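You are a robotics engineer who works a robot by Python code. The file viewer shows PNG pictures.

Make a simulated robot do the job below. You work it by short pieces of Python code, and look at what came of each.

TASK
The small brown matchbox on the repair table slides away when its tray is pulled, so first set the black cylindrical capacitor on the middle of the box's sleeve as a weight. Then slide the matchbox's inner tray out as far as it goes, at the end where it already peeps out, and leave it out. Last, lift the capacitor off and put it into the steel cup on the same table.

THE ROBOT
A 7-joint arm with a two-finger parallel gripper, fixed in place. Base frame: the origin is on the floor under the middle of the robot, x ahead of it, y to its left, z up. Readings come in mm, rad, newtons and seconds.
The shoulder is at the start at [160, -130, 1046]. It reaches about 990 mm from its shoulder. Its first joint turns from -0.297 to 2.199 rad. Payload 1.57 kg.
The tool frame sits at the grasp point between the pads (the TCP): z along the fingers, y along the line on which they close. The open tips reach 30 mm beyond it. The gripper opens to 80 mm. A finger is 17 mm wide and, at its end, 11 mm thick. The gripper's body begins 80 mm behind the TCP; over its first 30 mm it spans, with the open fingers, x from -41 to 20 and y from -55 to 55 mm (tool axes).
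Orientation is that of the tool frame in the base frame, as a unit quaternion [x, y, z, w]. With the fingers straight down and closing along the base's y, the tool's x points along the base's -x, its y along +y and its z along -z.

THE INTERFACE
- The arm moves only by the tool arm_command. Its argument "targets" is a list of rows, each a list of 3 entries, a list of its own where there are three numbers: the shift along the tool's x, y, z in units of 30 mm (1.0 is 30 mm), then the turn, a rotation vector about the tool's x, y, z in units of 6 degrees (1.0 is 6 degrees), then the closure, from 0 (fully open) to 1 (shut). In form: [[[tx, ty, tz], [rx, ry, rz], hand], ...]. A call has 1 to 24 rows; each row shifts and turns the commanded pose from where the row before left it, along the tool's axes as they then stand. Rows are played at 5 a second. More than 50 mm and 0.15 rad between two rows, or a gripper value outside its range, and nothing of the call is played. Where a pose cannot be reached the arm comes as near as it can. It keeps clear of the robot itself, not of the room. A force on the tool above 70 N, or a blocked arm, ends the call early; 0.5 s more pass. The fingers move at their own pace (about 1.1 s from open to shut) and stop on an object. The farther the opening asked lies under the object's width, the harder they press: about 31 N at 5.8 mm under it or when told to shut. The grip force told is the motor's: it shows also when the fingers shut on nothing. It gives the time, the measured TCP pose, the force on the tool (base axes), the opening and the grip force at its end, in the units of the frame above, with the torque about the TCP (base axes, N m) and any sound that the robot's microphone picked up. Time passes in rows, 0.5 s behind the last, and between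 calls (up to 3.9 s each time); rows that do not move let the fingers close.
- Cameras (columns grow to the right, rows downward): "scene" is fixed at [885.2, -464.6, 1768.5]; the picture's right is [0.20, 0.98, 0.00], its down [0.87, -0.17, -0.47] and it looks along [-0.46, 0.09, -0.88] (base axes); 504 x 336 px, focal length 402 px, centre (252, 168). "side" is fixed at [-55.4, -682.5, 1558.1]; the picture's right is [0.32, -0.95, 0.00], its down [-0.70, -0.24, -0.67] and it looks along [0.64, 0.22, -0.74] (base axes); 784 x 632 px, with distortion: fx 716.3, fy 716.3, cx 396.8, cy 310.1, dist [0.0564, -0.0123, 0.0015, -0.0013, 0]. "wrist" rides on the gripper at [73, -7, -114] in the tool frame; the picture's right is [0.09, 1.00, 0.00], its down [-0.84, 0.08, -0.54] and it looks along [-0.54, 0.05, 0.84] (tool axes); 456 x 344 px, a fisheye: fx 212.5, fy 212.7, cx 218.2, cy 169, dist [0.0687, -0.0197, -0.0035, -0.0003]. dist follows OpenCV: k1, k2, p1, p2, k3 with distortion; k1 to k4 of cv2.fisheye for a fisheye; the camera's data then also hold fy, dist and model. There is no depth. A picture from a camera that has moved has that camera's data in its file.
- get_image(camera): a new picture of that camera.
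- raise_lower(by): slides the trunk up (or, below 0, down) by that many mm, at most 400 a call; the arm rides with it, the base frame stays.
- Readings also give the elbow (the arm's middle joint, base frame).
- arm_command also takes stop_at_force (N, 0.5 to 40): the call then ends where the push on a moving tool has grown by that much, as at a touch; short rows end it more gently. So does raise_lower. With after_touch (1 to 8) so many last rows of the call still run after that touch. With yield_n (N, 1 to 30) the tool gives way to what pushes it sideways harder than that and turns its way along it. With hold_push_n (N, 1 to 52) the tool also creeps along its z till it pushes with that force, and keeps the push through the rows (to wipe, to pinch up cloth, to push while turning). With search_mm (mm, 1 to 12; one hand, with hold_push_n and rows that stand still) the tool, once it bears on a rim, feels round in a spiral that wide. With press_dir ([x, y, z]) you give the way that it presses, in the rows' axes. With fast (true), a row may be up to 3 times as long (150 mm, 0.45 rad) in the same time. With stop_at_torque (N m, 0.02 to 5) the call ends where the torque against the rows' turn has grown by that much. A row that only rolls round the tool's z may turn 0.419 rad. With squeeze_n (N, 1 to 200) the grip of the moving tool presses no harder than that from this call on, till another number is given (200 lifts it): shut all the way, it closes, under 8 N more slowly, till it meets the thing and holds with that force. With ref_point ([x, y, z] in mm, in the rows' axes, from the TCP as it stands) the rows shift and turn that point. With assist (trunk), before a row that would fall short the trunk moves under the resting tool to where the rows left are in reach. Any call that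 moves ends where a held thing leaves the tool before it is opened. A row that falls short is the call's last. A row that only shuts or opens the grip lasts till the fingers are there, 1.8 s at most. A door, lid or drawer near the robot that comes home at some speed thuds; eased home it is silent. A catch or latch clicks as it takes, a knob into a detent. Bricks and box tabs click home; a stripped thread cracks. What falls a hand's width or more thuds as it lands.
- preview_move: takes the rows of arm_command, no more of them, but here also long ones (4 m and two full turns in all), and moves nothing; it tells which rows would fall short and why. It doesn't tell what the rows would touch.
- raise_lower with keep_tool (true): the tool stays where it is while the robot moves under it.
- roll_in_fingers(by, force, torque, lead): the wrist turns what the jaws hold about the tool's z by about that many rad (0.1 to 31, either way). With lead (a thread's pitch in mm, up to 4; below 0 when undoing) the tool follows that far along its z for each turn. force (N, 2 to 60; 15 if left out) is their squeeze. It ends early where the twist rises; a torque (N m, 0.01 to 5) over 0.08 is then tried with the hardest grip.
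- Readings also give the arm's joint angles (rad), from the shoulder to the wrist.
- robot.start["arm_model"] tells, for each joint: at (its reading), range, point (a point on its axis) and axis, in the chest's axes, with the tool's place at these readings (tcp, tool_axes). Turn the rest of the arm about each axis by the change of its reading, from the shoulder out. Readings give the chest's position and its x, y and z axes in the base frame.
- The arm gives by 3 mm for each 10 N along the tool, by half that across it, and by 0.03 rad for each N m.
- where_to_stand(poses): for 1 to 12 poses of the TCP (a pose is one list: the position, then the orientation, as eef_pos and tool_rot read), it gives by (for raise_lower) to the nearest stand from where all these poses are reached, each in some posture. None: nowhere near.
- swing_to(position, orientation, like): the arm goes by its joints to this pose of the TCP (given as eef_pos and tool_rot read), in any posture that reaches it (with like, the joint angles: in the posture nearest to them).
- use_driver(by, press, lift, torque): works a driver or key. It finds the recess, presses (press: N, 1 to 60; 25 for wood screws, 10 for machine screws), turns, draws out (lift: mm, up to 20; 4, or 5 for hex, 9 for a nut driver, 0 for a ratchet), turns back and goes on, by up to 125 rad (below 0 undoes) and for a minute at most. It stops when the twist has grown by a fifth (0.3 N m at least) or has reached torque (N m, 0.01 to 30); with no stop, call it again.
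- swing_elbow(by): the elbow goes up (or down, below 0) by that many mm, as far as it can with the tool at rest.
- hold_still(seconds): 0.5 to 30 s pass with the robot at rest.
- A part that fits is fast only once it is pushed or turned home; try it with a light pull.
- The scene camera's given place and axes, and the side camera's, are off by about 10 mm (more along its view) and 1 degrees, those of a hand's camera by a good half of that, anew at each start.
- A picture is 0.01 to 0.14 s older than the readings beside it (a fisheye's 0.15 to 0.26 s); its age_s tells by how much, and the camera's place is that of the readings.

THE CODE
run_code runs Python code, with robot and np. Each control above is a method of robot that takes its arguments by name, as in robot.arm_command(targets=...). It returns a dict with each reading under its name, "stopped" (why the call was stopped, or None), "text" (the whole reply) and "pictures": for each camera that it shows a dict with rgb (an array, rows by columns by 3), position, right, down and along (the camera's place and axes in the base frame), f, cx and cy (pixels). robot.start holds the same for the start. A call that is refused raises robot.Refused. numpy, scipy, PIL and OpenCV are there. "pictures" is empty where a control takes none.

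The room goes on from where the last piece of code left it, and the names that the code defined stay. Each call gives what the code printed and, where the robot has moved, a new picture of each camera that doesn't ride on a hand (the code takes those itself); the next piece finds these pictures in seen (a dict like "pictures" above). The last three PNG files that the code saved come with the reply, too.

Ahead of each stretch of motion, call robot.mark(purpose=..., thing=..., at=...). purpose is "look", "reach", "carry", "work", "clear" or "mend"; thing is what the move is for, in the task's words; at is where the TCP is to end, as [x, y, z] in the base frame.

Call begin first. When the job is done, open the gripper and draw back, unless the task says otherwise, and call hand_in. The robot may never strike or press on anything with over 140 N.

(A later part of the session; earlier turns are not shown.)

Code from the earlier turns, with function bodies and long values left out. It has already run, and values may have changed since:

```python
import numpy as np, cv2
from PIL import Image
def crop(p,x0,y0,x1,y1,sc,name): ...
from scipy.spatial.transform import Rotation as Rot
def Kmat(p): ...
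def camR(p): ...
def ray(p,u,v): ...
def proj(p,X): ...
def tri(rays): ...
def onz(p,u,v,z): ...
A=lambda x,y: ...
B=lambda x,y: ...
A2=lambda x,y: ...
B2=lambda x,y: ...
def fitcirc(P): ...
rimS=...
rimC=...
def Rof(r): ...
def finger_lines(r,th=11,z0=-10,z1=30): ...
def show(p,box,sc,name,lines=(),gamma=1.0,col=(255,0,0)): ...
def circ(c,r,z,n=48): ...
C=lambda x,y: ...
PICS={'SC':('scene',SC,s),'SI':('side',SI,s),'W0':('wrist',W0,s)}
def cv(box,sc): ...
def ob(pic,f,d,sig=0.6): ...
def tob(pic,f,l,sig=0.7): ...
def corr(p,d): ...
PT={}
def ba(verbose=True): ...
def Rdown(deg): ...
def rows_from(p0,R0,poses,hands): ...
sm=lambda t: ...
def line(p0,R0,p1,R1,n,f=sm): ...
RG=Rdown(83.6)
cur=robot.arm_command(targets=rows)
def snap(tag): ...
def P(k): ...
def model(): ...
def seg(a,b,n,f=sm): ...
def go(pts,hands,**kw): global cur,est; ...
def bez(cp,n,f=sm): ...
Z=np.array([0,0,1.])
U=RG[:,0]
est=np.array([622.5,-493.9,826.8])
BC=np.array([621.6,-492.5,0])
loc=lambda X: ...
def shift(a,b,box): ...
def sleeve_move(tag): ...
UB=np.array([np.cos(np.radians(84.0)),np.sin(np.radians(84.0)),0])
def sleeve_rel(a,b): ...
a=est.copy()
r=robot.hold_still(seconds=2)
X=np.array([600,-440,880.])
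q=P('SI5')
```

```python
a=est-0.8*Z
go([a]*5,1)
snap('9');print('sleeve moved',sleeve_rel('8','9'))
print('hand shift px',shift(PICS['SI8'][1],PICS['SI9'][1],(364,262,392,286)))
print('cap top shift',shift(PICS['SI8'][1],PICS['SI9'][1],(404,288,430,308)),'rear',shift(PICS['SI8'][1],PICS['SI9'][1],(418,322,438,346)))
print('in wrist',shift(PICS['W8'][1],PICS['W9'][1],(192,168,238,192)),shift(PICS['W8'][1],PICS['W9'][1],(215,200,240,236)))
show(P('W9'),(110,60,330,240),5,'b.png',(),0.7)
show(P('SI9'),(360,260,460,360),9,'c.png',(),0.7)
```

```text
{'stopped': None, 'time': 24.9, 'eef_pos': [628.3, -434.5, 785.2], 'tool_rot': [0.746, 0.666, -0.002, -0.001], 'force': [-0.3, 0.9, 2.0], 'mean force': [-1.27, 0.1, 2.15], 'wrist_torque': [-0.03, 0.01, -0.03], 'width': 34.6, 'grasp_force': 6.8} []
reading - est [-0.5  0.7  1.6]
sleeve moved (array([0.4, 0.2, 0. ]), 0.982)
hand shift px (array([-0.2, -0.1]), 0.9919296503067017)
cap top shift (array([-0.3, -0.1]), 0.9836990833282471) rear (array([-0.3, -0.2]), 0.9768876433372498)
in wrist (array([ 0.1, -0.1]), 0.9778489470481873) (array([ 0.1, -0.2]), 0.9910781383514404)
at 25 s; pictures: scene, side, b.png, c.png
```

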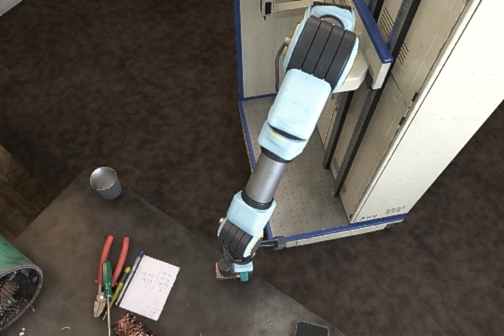

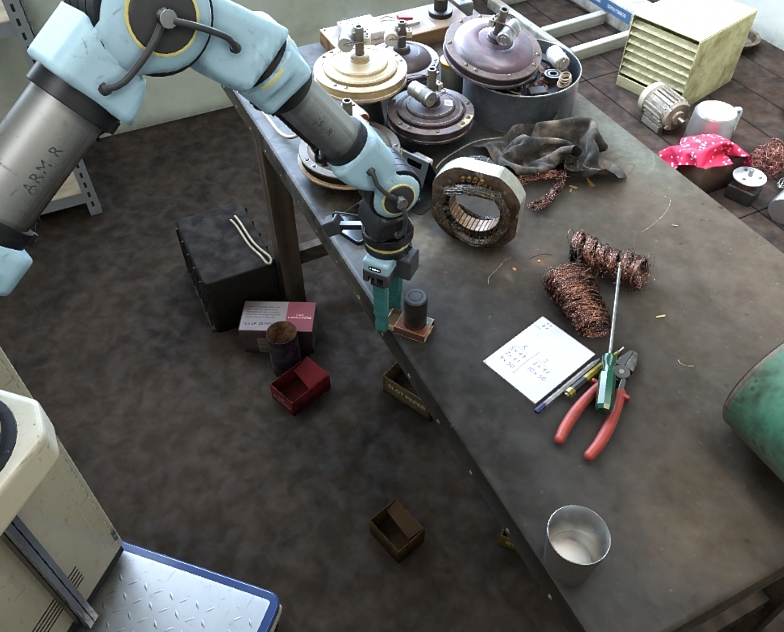

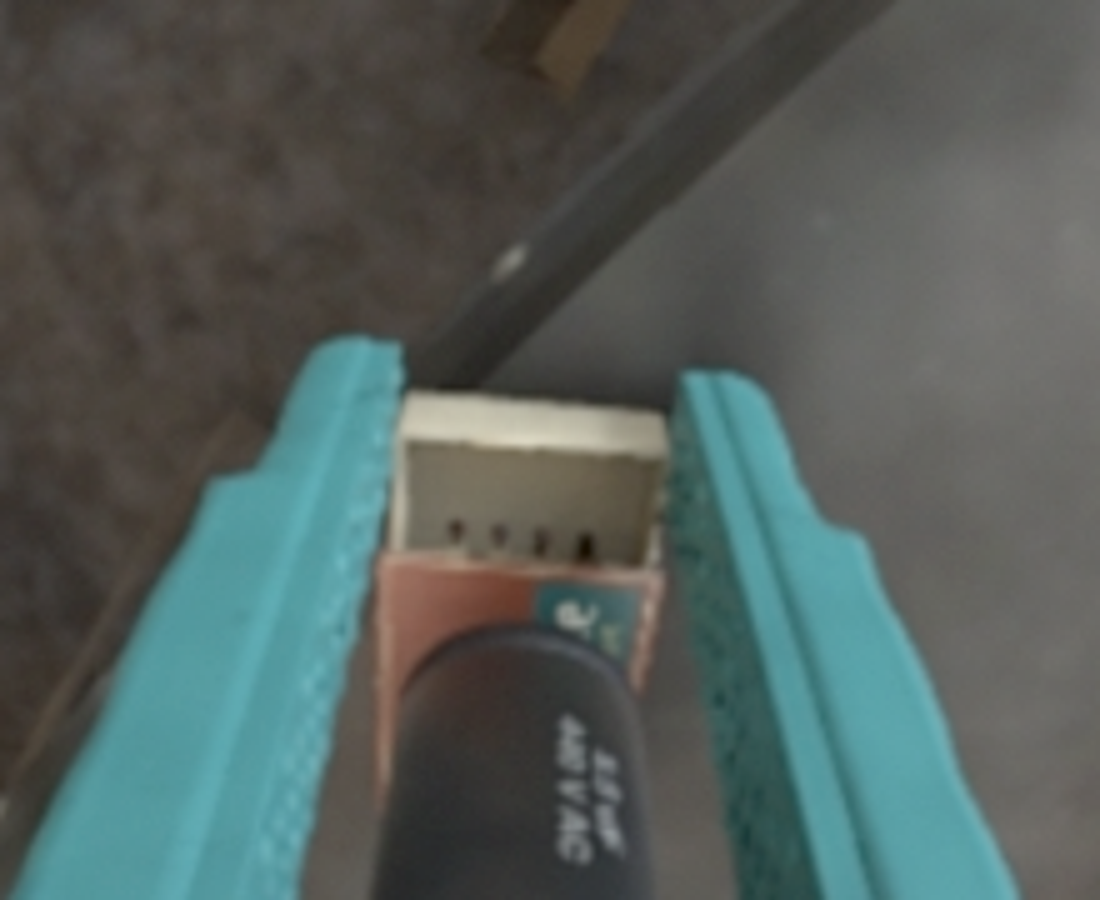

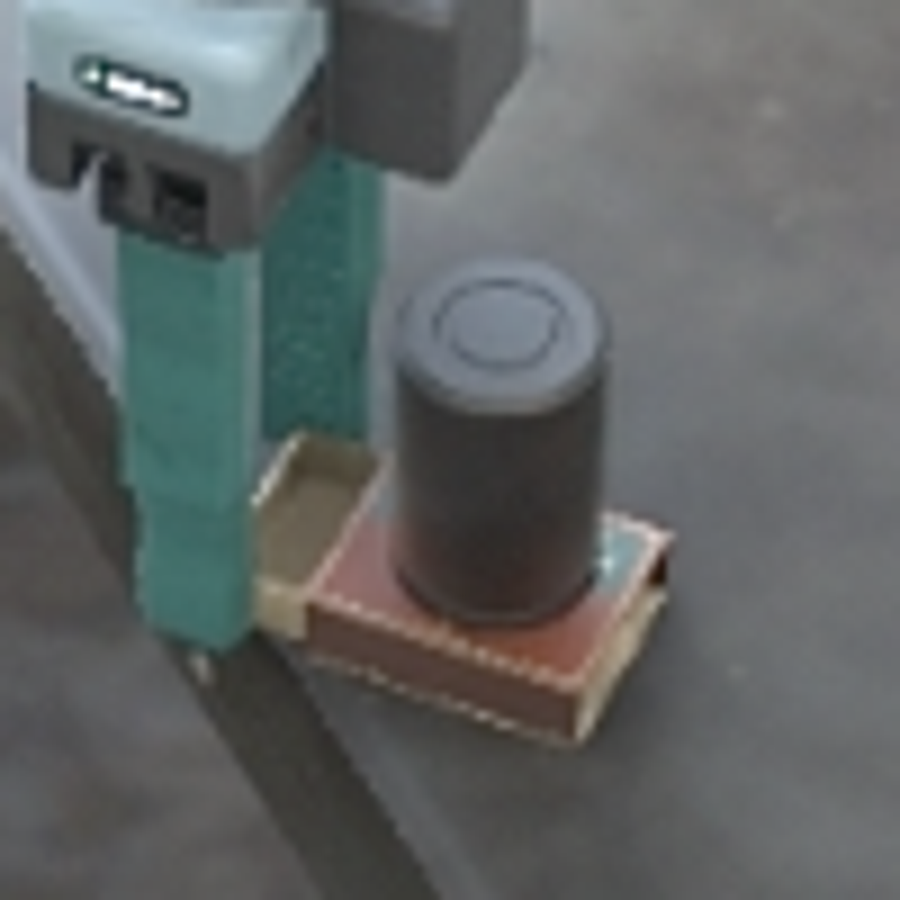

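```python
last='9'
def pull(d,dz=0,n=5):
    global last
    a=est.copy();b=a+d*UB+dz*Z
    go(seg(a,b,n,lambda t:t)+[b,b],1)
    tag=str(int(last)+1);snap(tag)
    m=sleeve_rel(last,tag);print('sleeve moved',m,'since 9',sleeve_rel('9',tag)[0])
    print('cap top shift',shift(PICS['SI9'][1],PICS['SI'+tag][1],(404,288,430,308)),'tray in hand',shift(PICS['W9'][1],PICS['W'+tag][1],(194,134,240,156)))
    show(P('W'+tag),(110,80,330,260),5,'b.png',(),0.7)
    show(P('SI'+tag),(350,260,450,360),9,'c.png',(),0.7)
    last=tag;return m[0]
pull(6)
```

```text
{'stopped': None, 'time': 26.4, 'eef_pos': [628.9, -428.9, 784.7], 'tool_rot': [0.745, 0.667, -0.001, 0.0], 'force': [0.9, -0.5, 1.5], 'mean force': [0.86, -0.58, 2.72], 'wrist_torque': [-0.03, -0.03, 0.01], 'width': 34.6, 'grasp_force': 6.2} []
reading - est [-0.5  0.4  1.1]
sleeve moved (array([ 0.1,  0.2, -0. ]), 0.993) since 9 [ 0.1  0.2 -0. ]
cap top shift (array([ 0. , -0.1]), 0.9911296963691711) tray in hand (array([0.2, 0.1]), 0.9915874600410461)
at 26 s; pictures: scene, side, b.png, c.png
```

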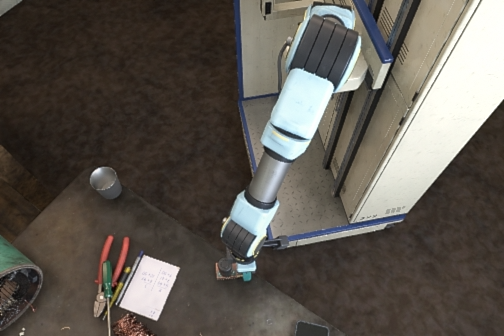

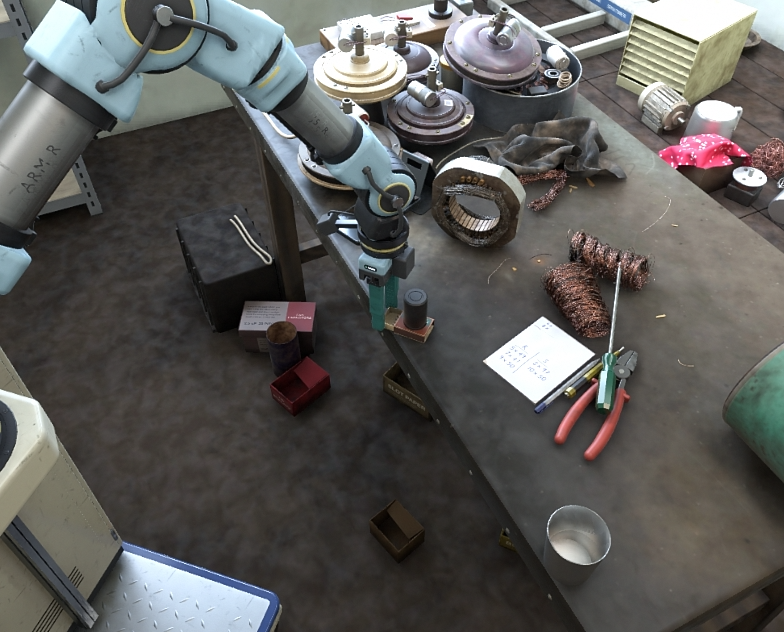

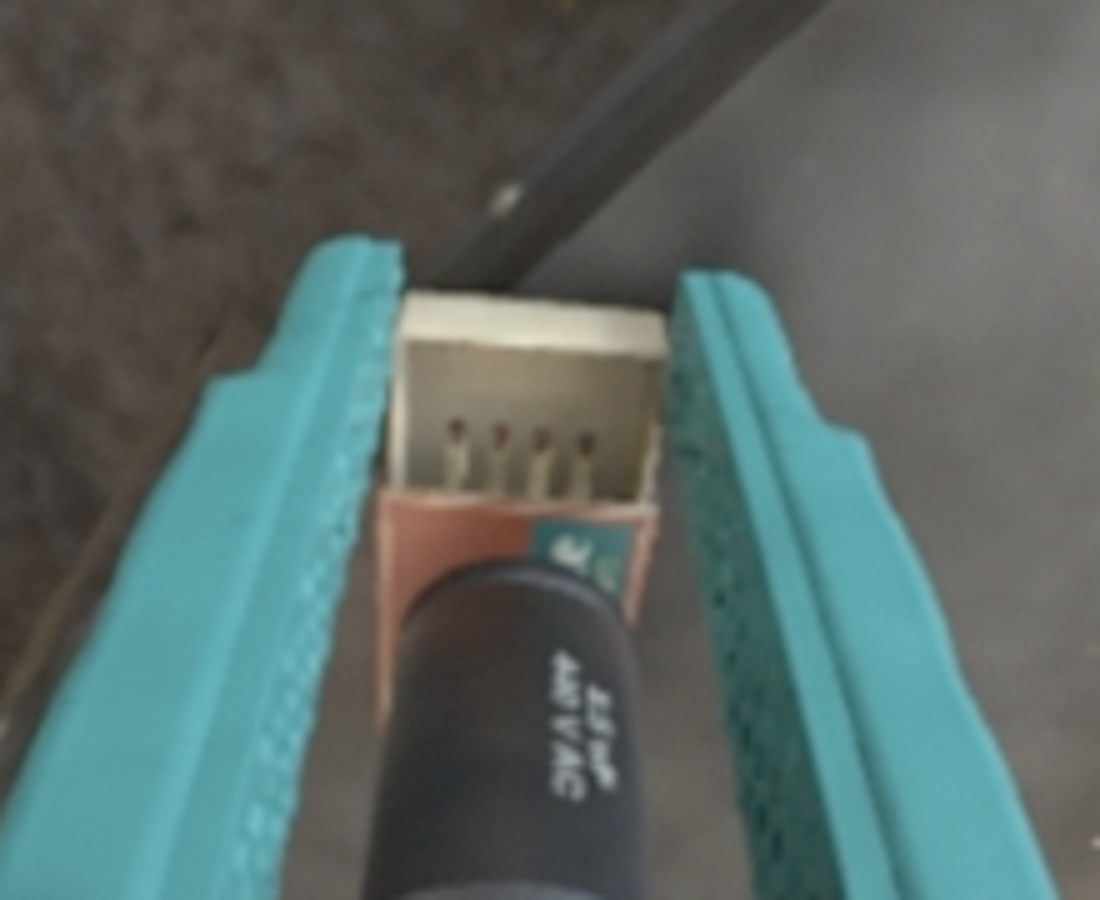

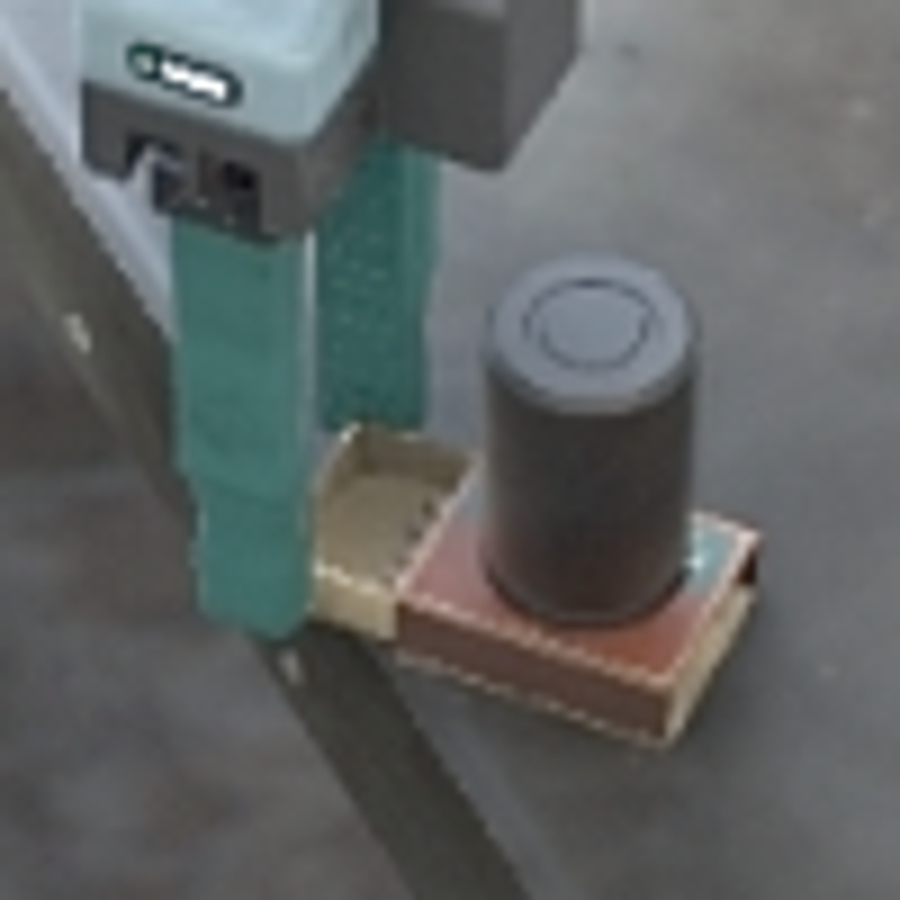

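```python
for d in(6,5,4,4):
    fz=cur['mean force'][2]
    m=pull(d,dz=float(np.clip((fz-2.0)*0.25,-0.3,0.3)),n=4)
    if m[0]>0.7 or abs(m[1])>1 or not 0.6<cur['mean force'][2]<4.5:break
```

```text
{'stopped': None, 'time': 27.7, 'eef_pos': [630.0, -423.4, 783.1], 'tool_rot': [0.746, 0.666, -0.002, -0.001], 'force': [-0.8, -0.7, 2.3], 'mean force': [-1.34, 0.03, 2.6], 'wrist_torque': [-0.09, 0.0, -0.05], 'width': 34.6, 'grasp_force': 5.8} []
reading - est [-0.  -0.1 -0.7]
sleeve moved (array([0.3, 0.3, 0. ]), 0.982) since 9 [0.4 0.5 0. ]
cap top shift (array([-0.7, -0.4]), 0.9705401062965393) tray in hand (array([-0.1,  0.1]), 0.9802294373512268)
{'stopped': None, 'time': 29.0, 'eef_pos': [631.2, -419.3, 784.2], 'tool_rot': [0.746, 0.666, -0.002, -0.001], 'force': [-0.9, 0.4, 1.3], 'mean force': [-1.63, -0.21, 1.96], 'wrist_torque': [-0.05, -0.01, -0.04], 'width': 34.6, 'grasp_force': 6.8} []
reading - est [ 0.6 -1.   0.3]
sleeve moved (array([0.5, 0.4, 0. ]), 0.978) since 9 [1.1 1.  0. ]
cap top shift (array([-1.3, -0.9]), 0.9739874601364136) tray in hand (array([-0.6,  0.1]), 0.9711499810218811)
{'stopped': None, 'time': 30.3, 'eef_pos': [630.4, -412.5, 785.1], 'tool_rot': [0.745, 0.667, -0.001, -0.001], 'force': [0.3, 0.3, -0.4], 'mean force': [0.31, -0.3, 0.32], 'wrist_torque': [0.03, 0.01, 0.03], 'width': 34.6, 'grasp_force': 6.7} []
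reading - est [-0.6  1.9  1.2]
sleeve moved (array([ 3.8, -0.5,  0. ]), 0.977) since 9 [4.8 0.3 0. ]
cap top shift (array([-4. , -1.4]), 0.9659545421600342) tray in hand (array([0.9, 0.2]), 0.9671916961669922)
at 30 s; pictures: scene, side, b.png, c.png
```

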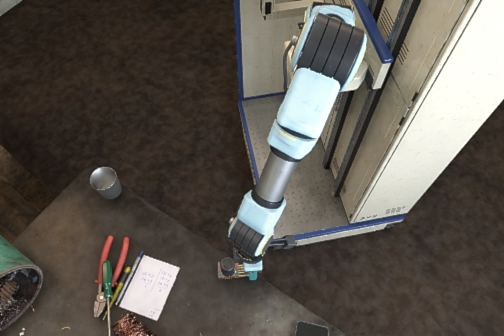

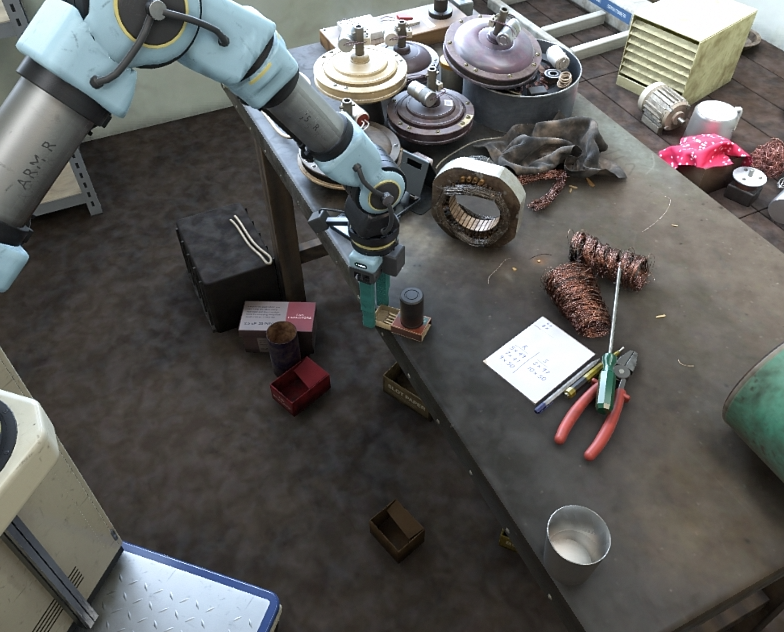

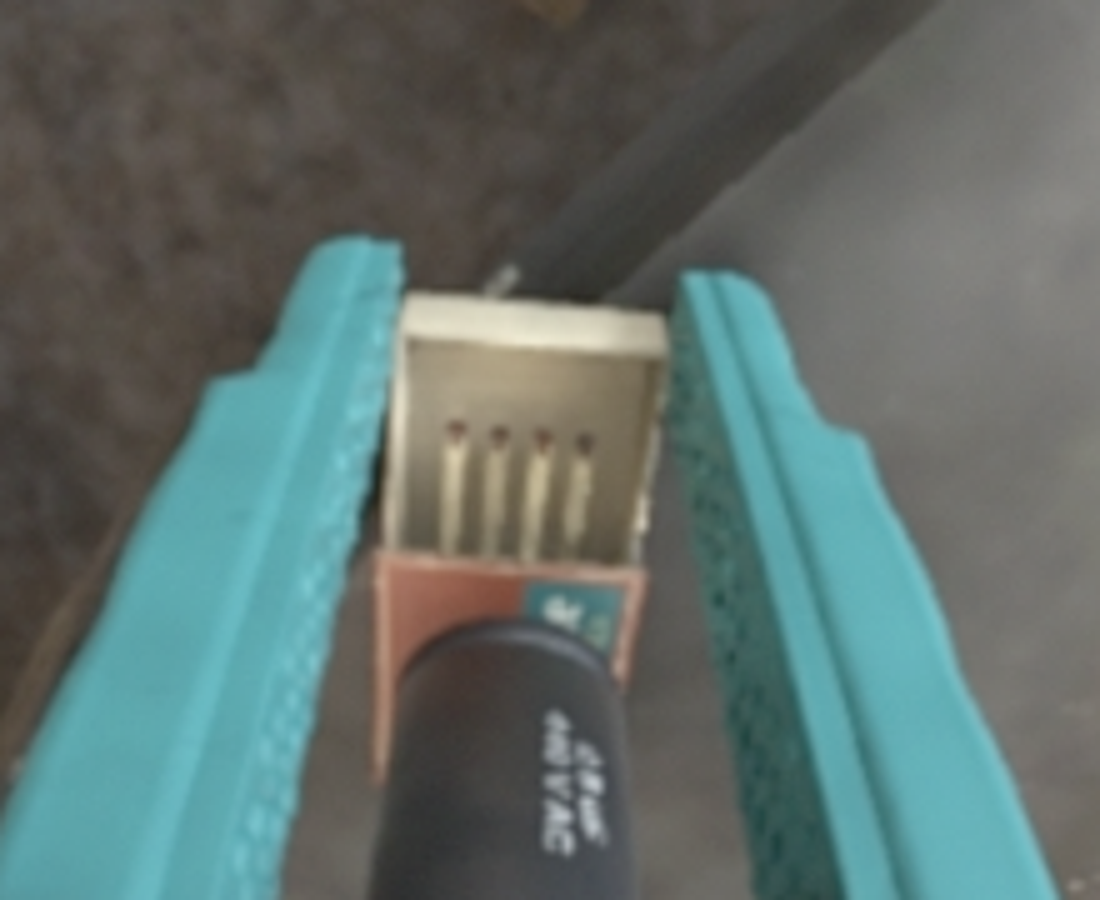

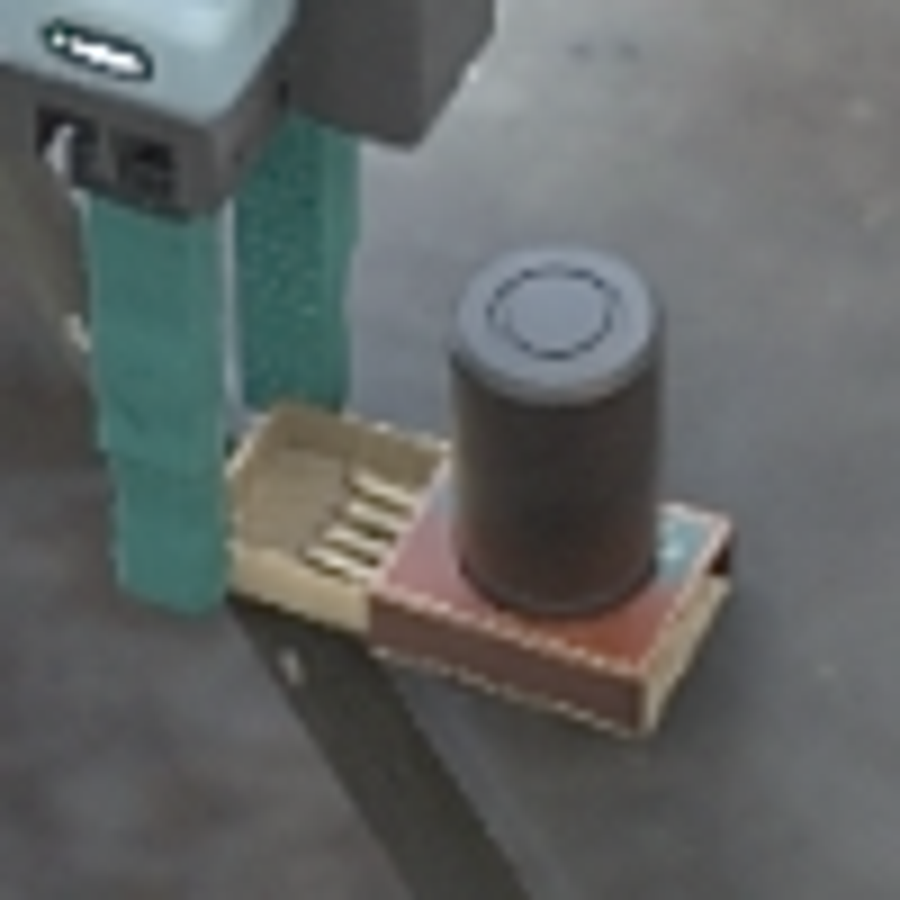

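```python
def ext(tag):
    p=P('W'+tag);im=p['rgb'].astype(float)
    out=[]
    for u in(194,197,200,203,206,209):
        col=im[:,u-1:u+2].mean(1);red=(col[:,0]-col[:,1])/(col.sum(1)+1)
        v=np.arange(150,225);rr=red[v];th=(np.median(rr[:6])+np.percentile(rr,92))/2
        i=[k for k in range(1,len(v)-3) if rr[k:k+4].min()>th][0]
        vv=v[i-1]+(th-rr[i-1])/(rr[i]-rr[i-1])
        out.append((onz(P('W6'),u,vv,765)-BC)@U)
    return np.median(out)
e6=ext('6')
for t in range(6,14):print(t,round(11+e6-ext(str(t)),2),PICS['W%d'%t][2].get('mean force'),PICS['W%d'%t][1]['position'],PICS['W%d'%t][2]['joint angles'])
print(shift(PICS['W12'][1],PICS['W13'][1],(190,186,236,210)))
ims=[]
for t in('11','12','13'):
    show(P('SI'+t),(360,280,440,350),7,'t.png',(),0.7);ims.append(np.array(Image.open('t.png')))
Image.fromarray(np.hstack(ims)).save('a.png')
ims=[]
for t in('11','12','13'):
    show(P('W'+t),(175,125,255,235),7,'t.png',(),0.7);ims.append(np.array(Image.open('t.png')))
Image.fromarray(np.hstack(ims)).save('t.png')
```

```text
6 11.0 [-0.03, -0.01, 0.15] [ 628.3 -381.9  900.1] [0.44, 0.873, -0.244, 1.67, 0.311, 0.639, 0.833]
7 14.19 None [ 629.8 -365.6  899.4] [0.412, 0.86, -0.244, 1.698, 0.314, 0.623, 0.852]
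8 16.27 None [ 631.  -360.2  900.3] [0.403, 0.859, -0.244, 1.707, 0.316, 0.618, 0.859]
9 16.0 [-1.27, 0.1, 2.15] [ 631.3 -360.4  900.1] [0.401, 0.859, -0.244, 1.705, 0.316, 0.618, 0.859]
10 22.29 [0.86, -0.58, 2.72] [ 631.  -355.2  899.6] [0.391, 0.853, -0.244, 1.716, 0.318, 0.611, 0.866]
11 27.53 [-1.34, 0.03, 2.6] [ 632.  -349.5  898.1] [0.38, 0.852, -0.244, 1.723, 0.319, 0.607, 0.874]
12 31.68 [-1.63, -0.21, 1.96] [ 631.8 -344.9  898.6] [0.374, 0.85, -0.244, 1.73, 0.319, 0.602, 0.881]
13 32.8 [0.31, -0.3, 0.32] [ 632.8 -339.5  899. ] [0.368, 0.845, -0.243, 1.74, 0.321, 0.597, 0.883]
(array([-0.2,  1.2]), 0.9853146076202393)
at 30 s; pictures: a.png, t.png
```

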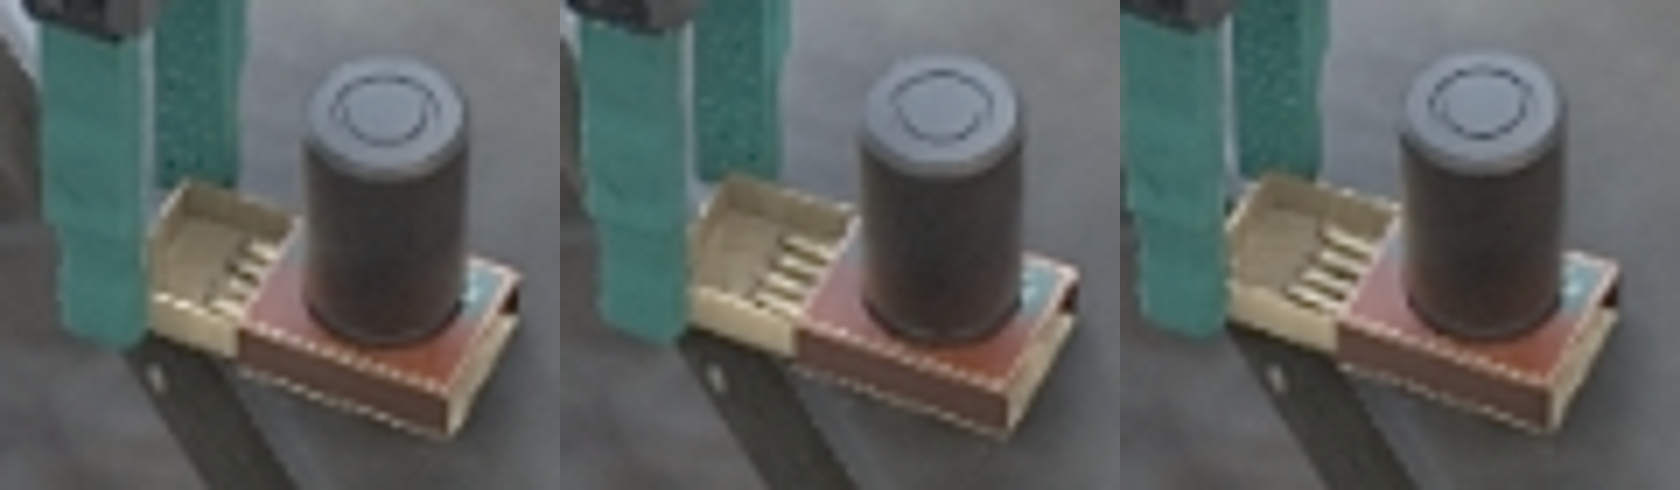

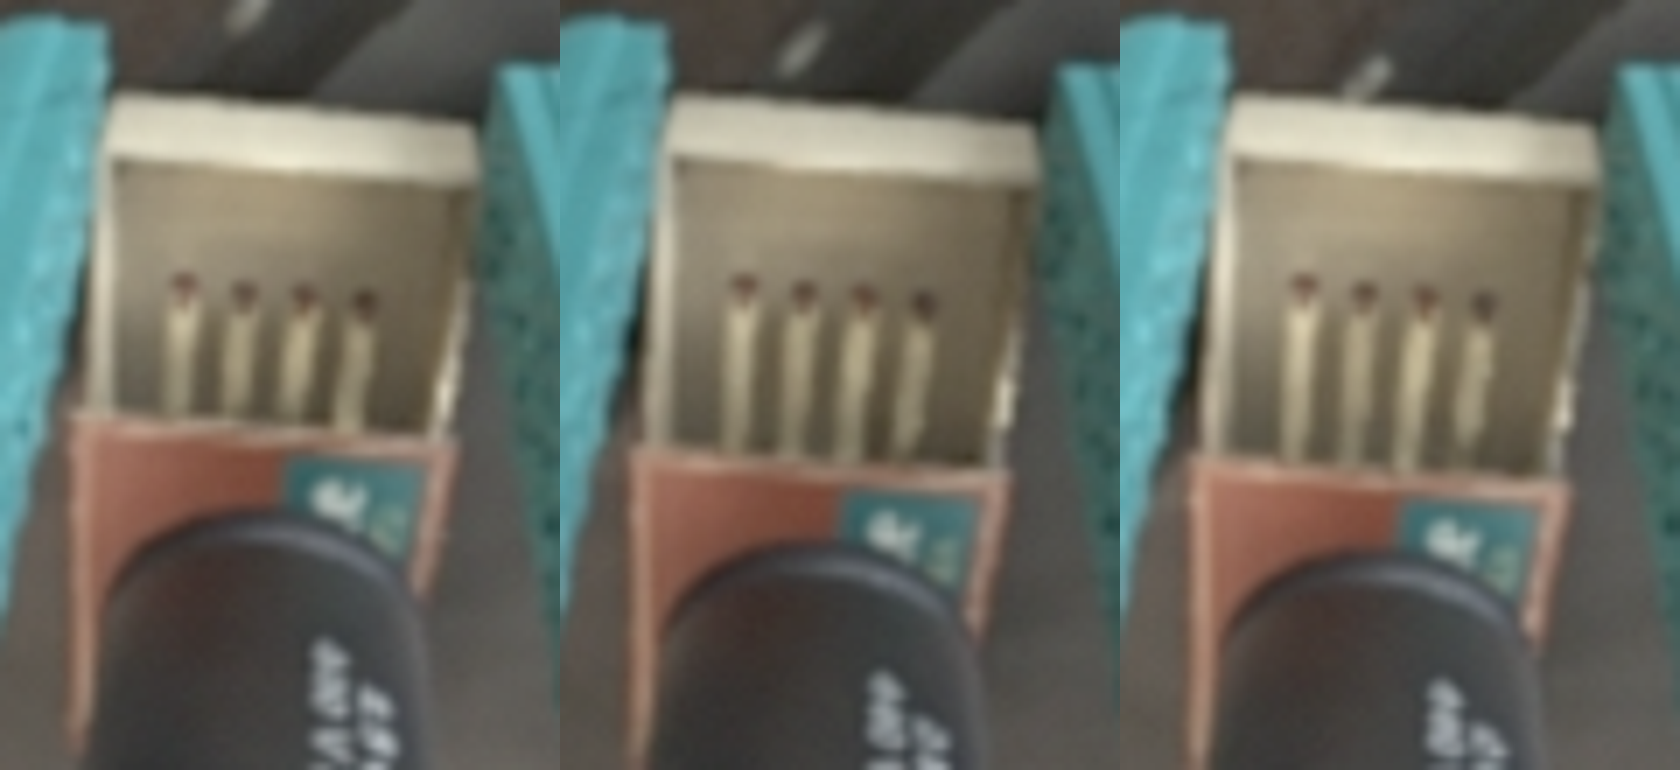

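```python
Rc=RG.copy()
def gop(poses,hands,**kw):
    global cur,est,Rc
    if np.isscalar(hands):hands=[hands]*len(poses)
    cur=robot.arm_command(targets=rows_from(est,Rc,poses,hands),**kw)
    print({k:cur.get(k) for k in('stopped','time','eef_pos','tool_rot','force','mean force','wrist_torque','width','grasp_force')},[l for l in cur['text'].splitlines() if 'sound' in l or 'heard' in l])
    est=np.array(cur['eef_pos'],float) if cur['stopped'] else np.array(poses[-1][0],float);Rc=poses[-1][1]
    print('reading - est',np.array(cur['eef_pos'])-est);return cur
def go(pts,hands,**kw): return gop([(q,Rc) for q in pts],hands,**kw)
gp=np.array([-4,0,26.]);Gp=est+Rc@gp
def pit(deg):
    R=RG@Rot.from_rotvec([0,np.radians(deg),0]).as_matrix();return Gp-R@gp,R
p2,R2=pit(2.0)
robot.mark(purpose='work',thing="matchbox's inner tray",at=(p2+3*UB).tolist())
gop([pit(1.0),pit(2.0)]+[(p2+k*UB,R2) for k in(0.7,1.5,2.3,3,3,3,3)],1)
snap('14');last='14'
print('ext',11+e6-ext('14'),'sleeve',sleeve_rel('13','14'))
print('cap top shift',shift(PICS['SI13'][1],PICS['SI14'][1],(399,286,425,306)),'wrist',shift(PICS['W13'][1],PICS['W14'][1],(190,186,236,210)))
show(P('W14'),(110,80,330,260),5,'b.png',(),0.7)
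show(P('SI14'),(350,260,450,360),9,'c.png',(),0.7)
```

```text
{'stopped': None, 'time': 32.2, 'eef_pos': [632.1, -413.4, 783.5], 'tool_rot': [0.746, 0.666, 0.011, -0.011], 'force': [-0.6, -1.1, 2.5], 'mean force': [-0.75, -0.74, 2.33], 'wrist_torque': [-0.05, -0.01, 0.01], 'width': 34.6, 'grasp_force': 6.1} []
reading - est [ 0.9 -1.1 -0.5]
ext 33.5489012359144 sleeve (array([ 2.4,  0.4, -0. ]), 0.968)
cap top shift (array([-1.5, -0.9]), 0.9790818095207214) wrist (array([0. , 0.8]), 0.961624026298523)
at 32 s; pictures: scene, side, b.png, c.png
```

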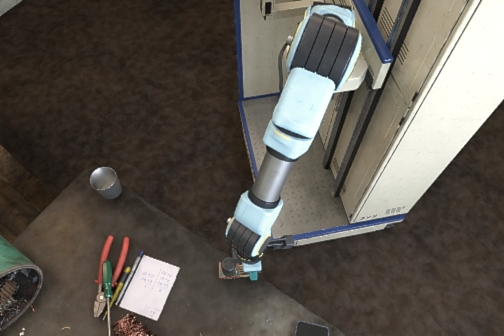

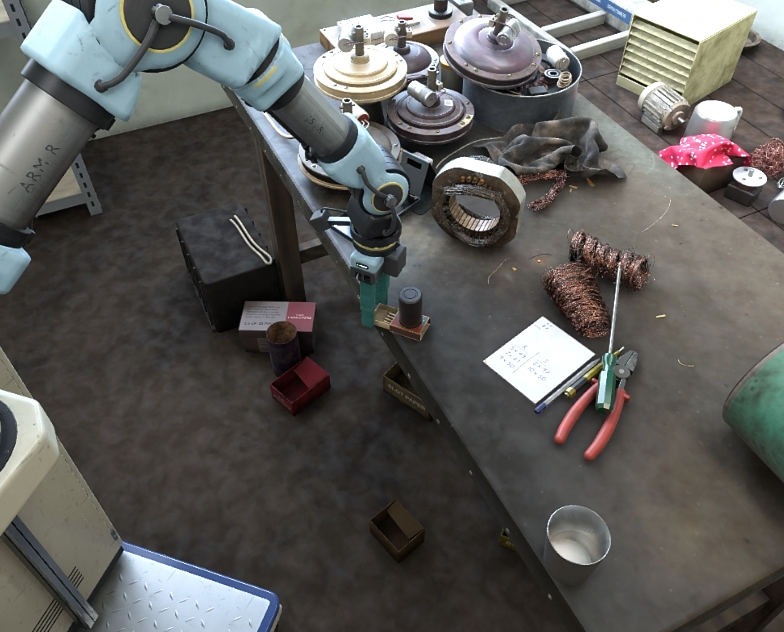

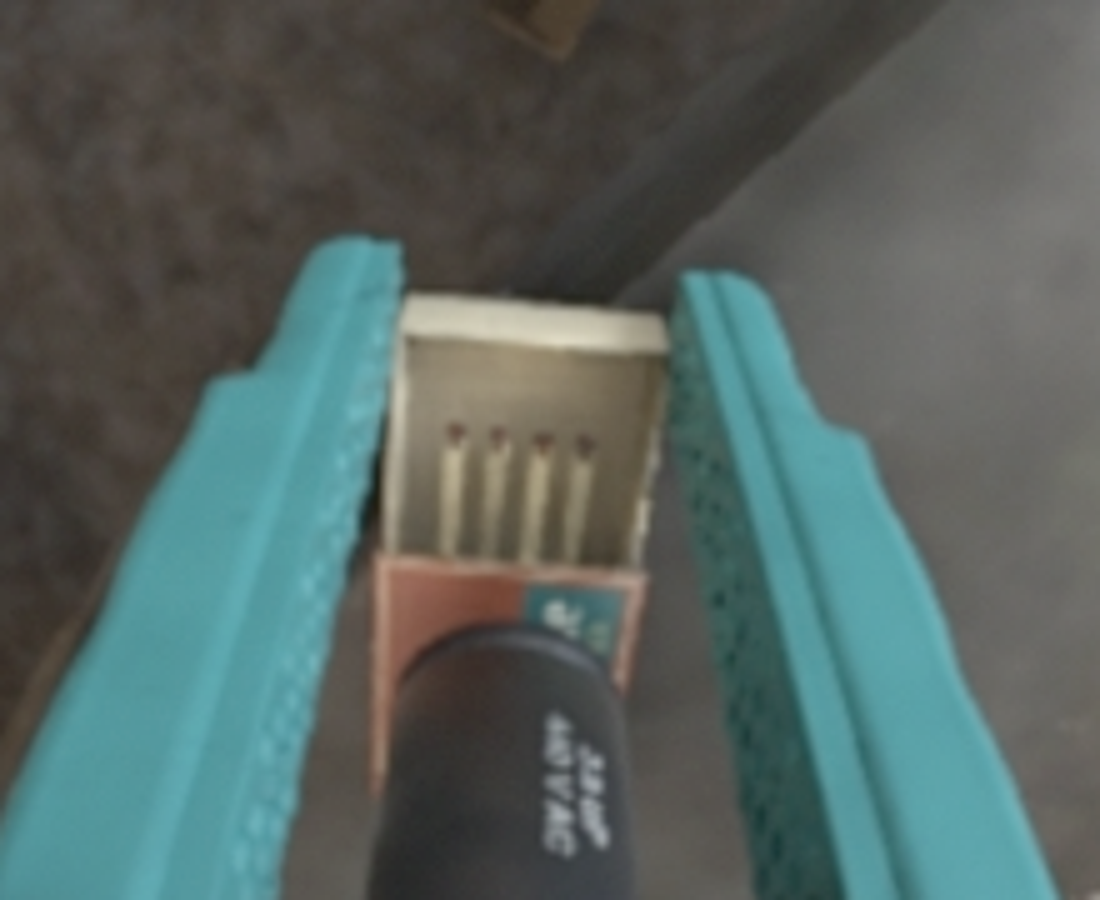

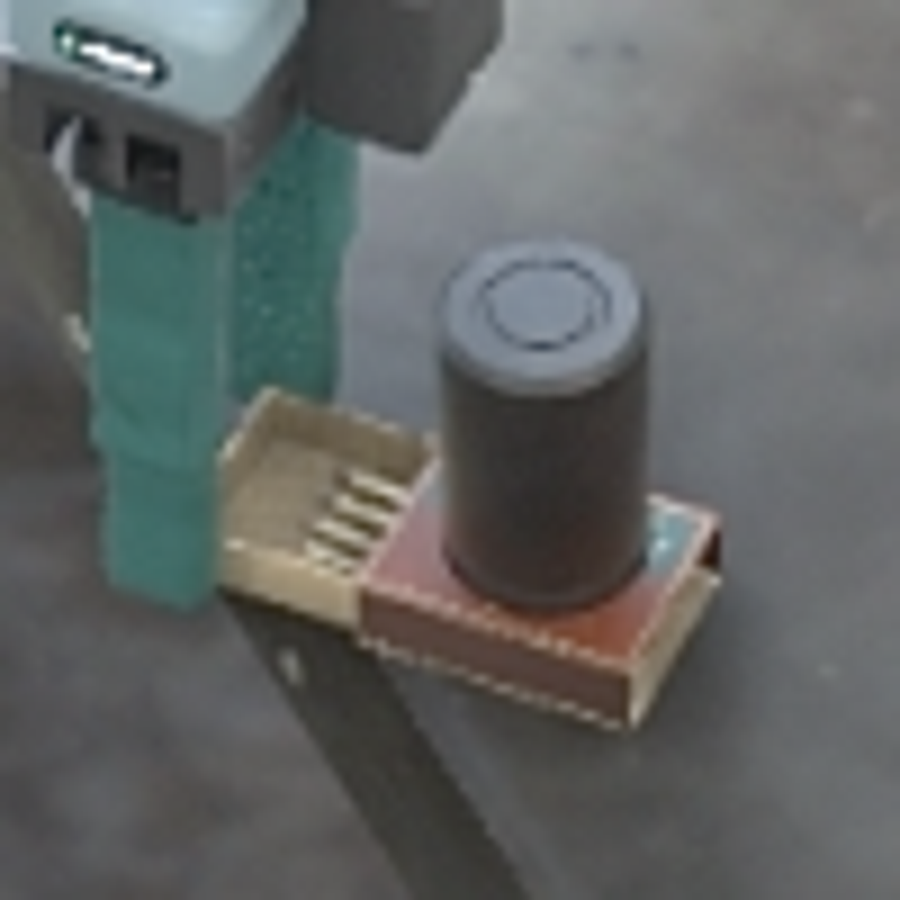

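```python
a=est.copy()
robot.mark(purpose='clear',thing="matchbox's inner tray",at=(a+1.3*Z).tolist())
go([a+0.7*Z,a+1.3*Z,a+1.3*Z],[1,1,0.33])
snap('15')
show(P('W15'),(110,80,330,300),5,'b.png',(),0.7)
show(P('SI15'),(350,260,450,360),9,'c.png',(),0.7)
show(P('SC15'),(200,235,280,300),12,'a.png',(),0.7)
```

```text
{'stopped': None, 'time': 33.1, 'eef_pos': [631.2, -411.6, 785.8], 'tool_rot': [0.745, 0.667, 0.011, -0.011], 'force': [0.5, 0.9, -0.1], 'mean force': None, 'wrist_torque': [0.01, -0.01, -0.04], 'width': 53.6, 'grasp_force': 0.0} []
reading - est [0.  0.7 0.5]
at 33 s; pictures: scene, side, b.png, c.png, a.png
```

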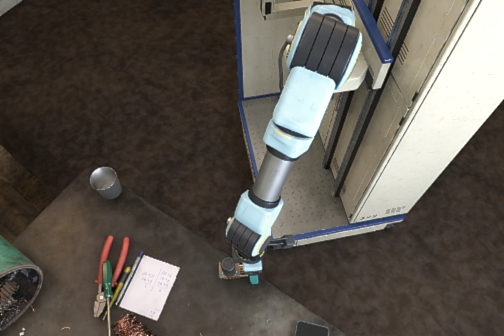

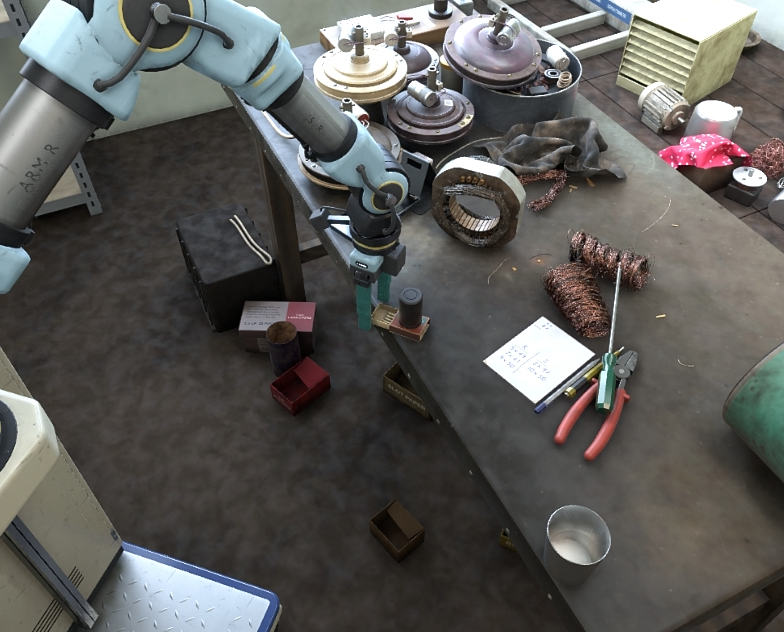

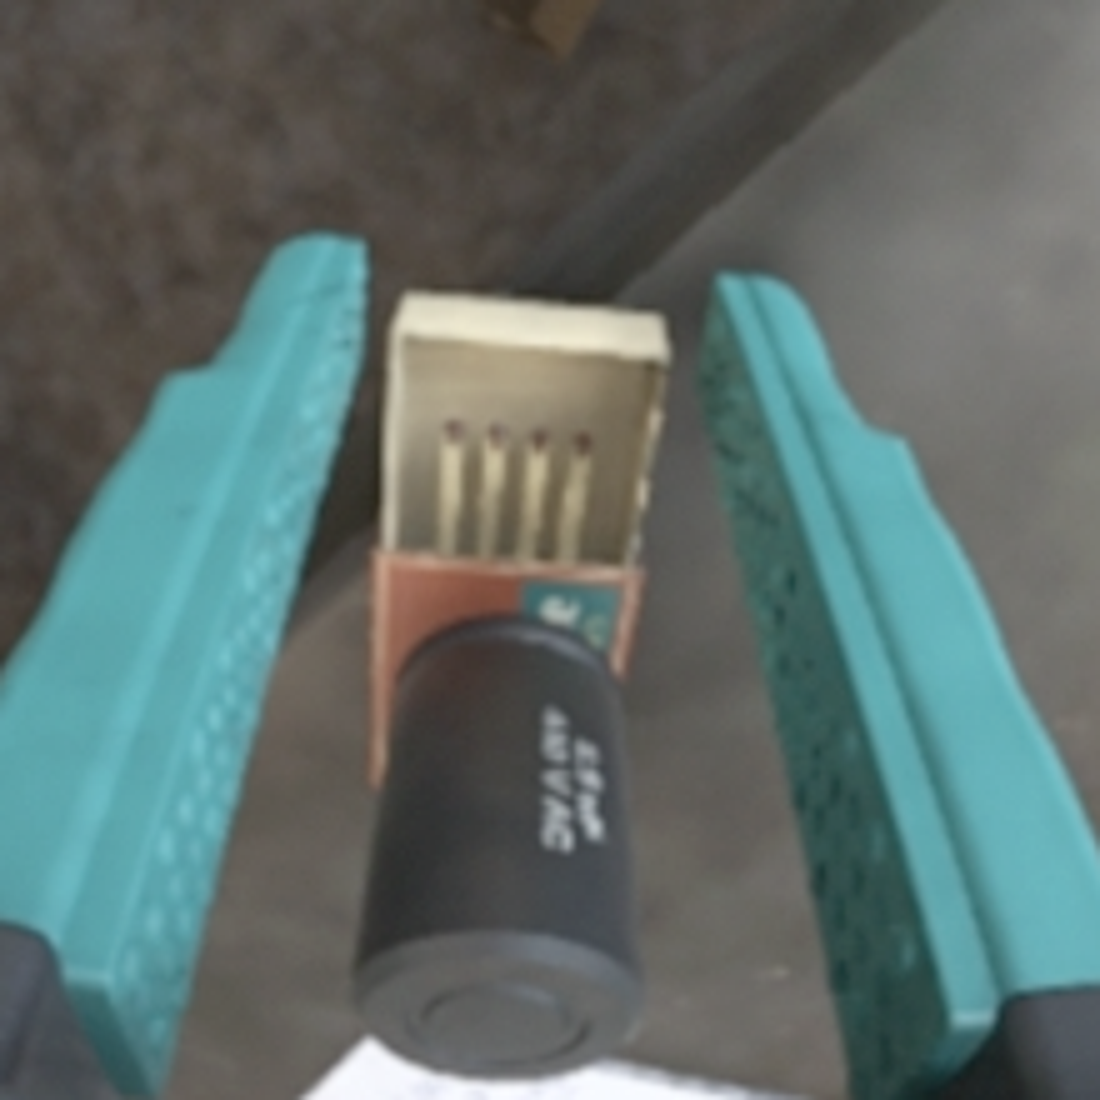

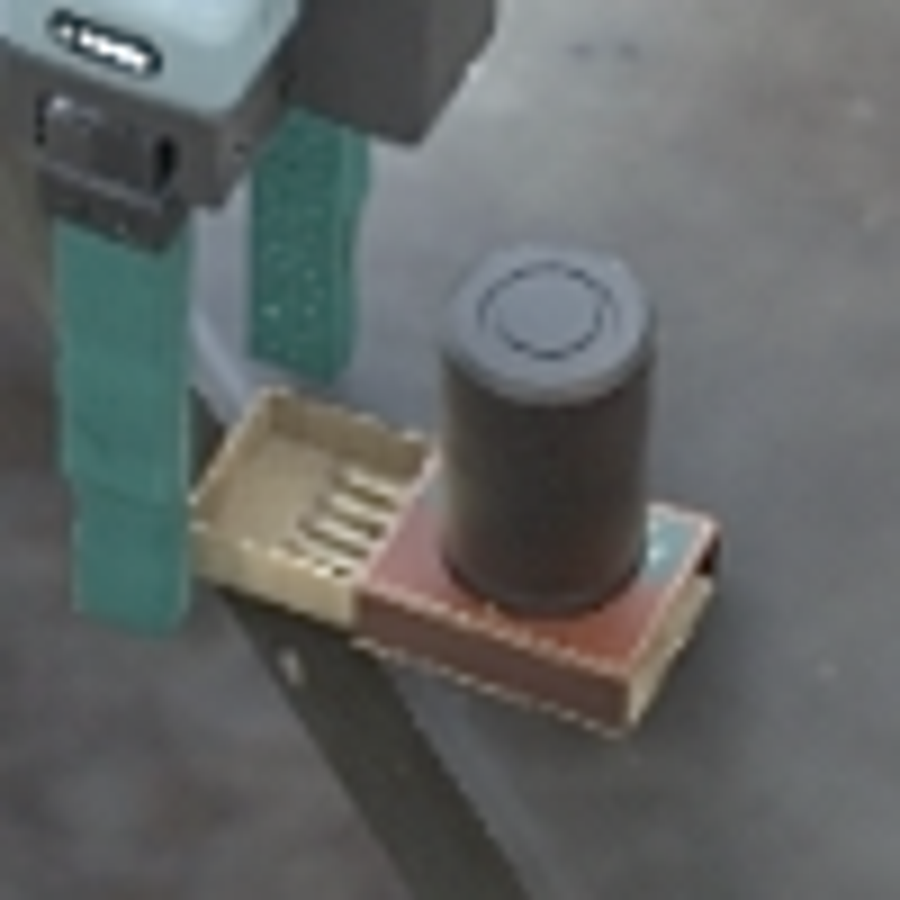

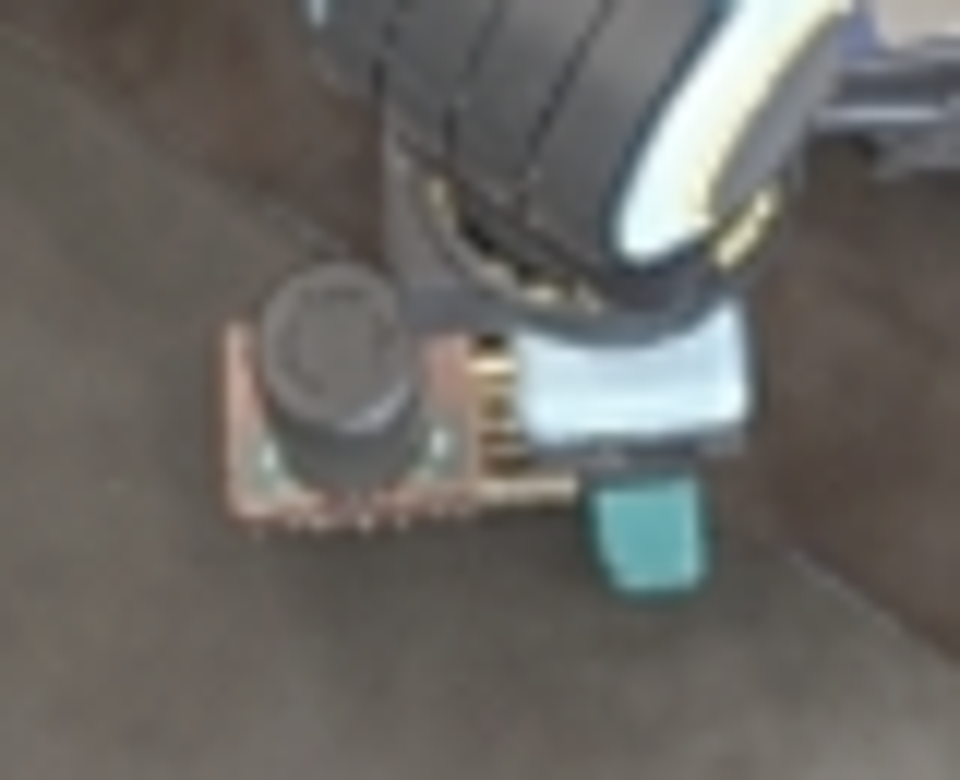

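```python
hs=cv((350,260),9);hw=cv((110,80),5);hc=cv((200,235),12)
X,e=tri([ray(P('SI15'),*hs(547,311)),ray(P('W15'),*hw(502,1021)),ray(P('SC15'),*hc(333,338))]);print(X,e,loc(X))
print([onz(P('SI15'),*hs(547,311),820.4),onz(P('W15'),*hw(502,1021),820.4),onz(P('SC15'),*hc(333,338),820.4)])
print([loc(onz(P('SI15'),*hs(*q),z)) for q,z in[((190,517),764),((275,388),764),((356,587),765),((629,673),765),((718,520),765)]])
print('rim',fitcirc([onz(P('SI'),*B2(*q),818) for q in rimS])[:2],fitcirc([onz(P('SC'),*A2(*q),818) for q in rimC])[:2])
for z in(748,751,754):
    print('foot',z,fitcirc([onz(P('SC'),*A2(*q),z) for q in[(400,558),(440,584),(490,591),(550,572),(600,525),(625,465)]])[:2],
      'floor',fitcirc([onz(P('SI'),*B2(*q),z+3) for q in[(260,420),(320,395),(380,390),(450,415),(520,470),(560,530),(570,580)]])[:2])
cc=PT['cup']
L=[circ(cc,33.4,818),circ(cc,28.5,751)]
show(P('SC'),(70,150,150,220),12,'a.png',L,0.7);show(P('SI'),(520,490,640,600),8,'b.png',L,0.6);show(P('W1'),(0,205,80,280),10,'c.png',L,0.7)
```

```text
[ 626.3 -469.5  819.5] [1.1367804175843728, 2.0867198268395337, 2.5013349974505426] [ 23.4   2.1 819.5]
[array([ 626.7, -469. ,  820.4]), array([ 627.9, -464.7,  820.4]), array([ 624.2, -470.7,  820.4])]
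[array([ 79.7, -16.6, 764. ]), array([ 79.6,  16.1, 764. ]), array([ 47.5, -19.7, 765. ]), array([ -0.9, -17.8, 765. ]), array([ -1. ,  19.4, 765. ])]
rim (array([ 341.2, -753.3]), np.float64(33.73181348218139)) (array([ 339.4, -753.8]), np.float64(33.39728822207603))
foot 748 (array([ 340.2, -753.2]), np.float64(28.214067478021658)) floor (array([ 341. , -753.7]), np.float64(26.295574511119888))
foot 751 (array([ 341.9, -752.3]), np.float64(28.129823408027274)) floor (array([ 339.5, -753.4]), np.float64(26.19878993320222))
foot 754 (array([ 343.5, -751.5]), np.float64(28.04557933803582)) floor (array([ 338. , -753.1]), np.float64(26.102005355297234))
at 33 s; pictures: a.png, b.png, c.png
```

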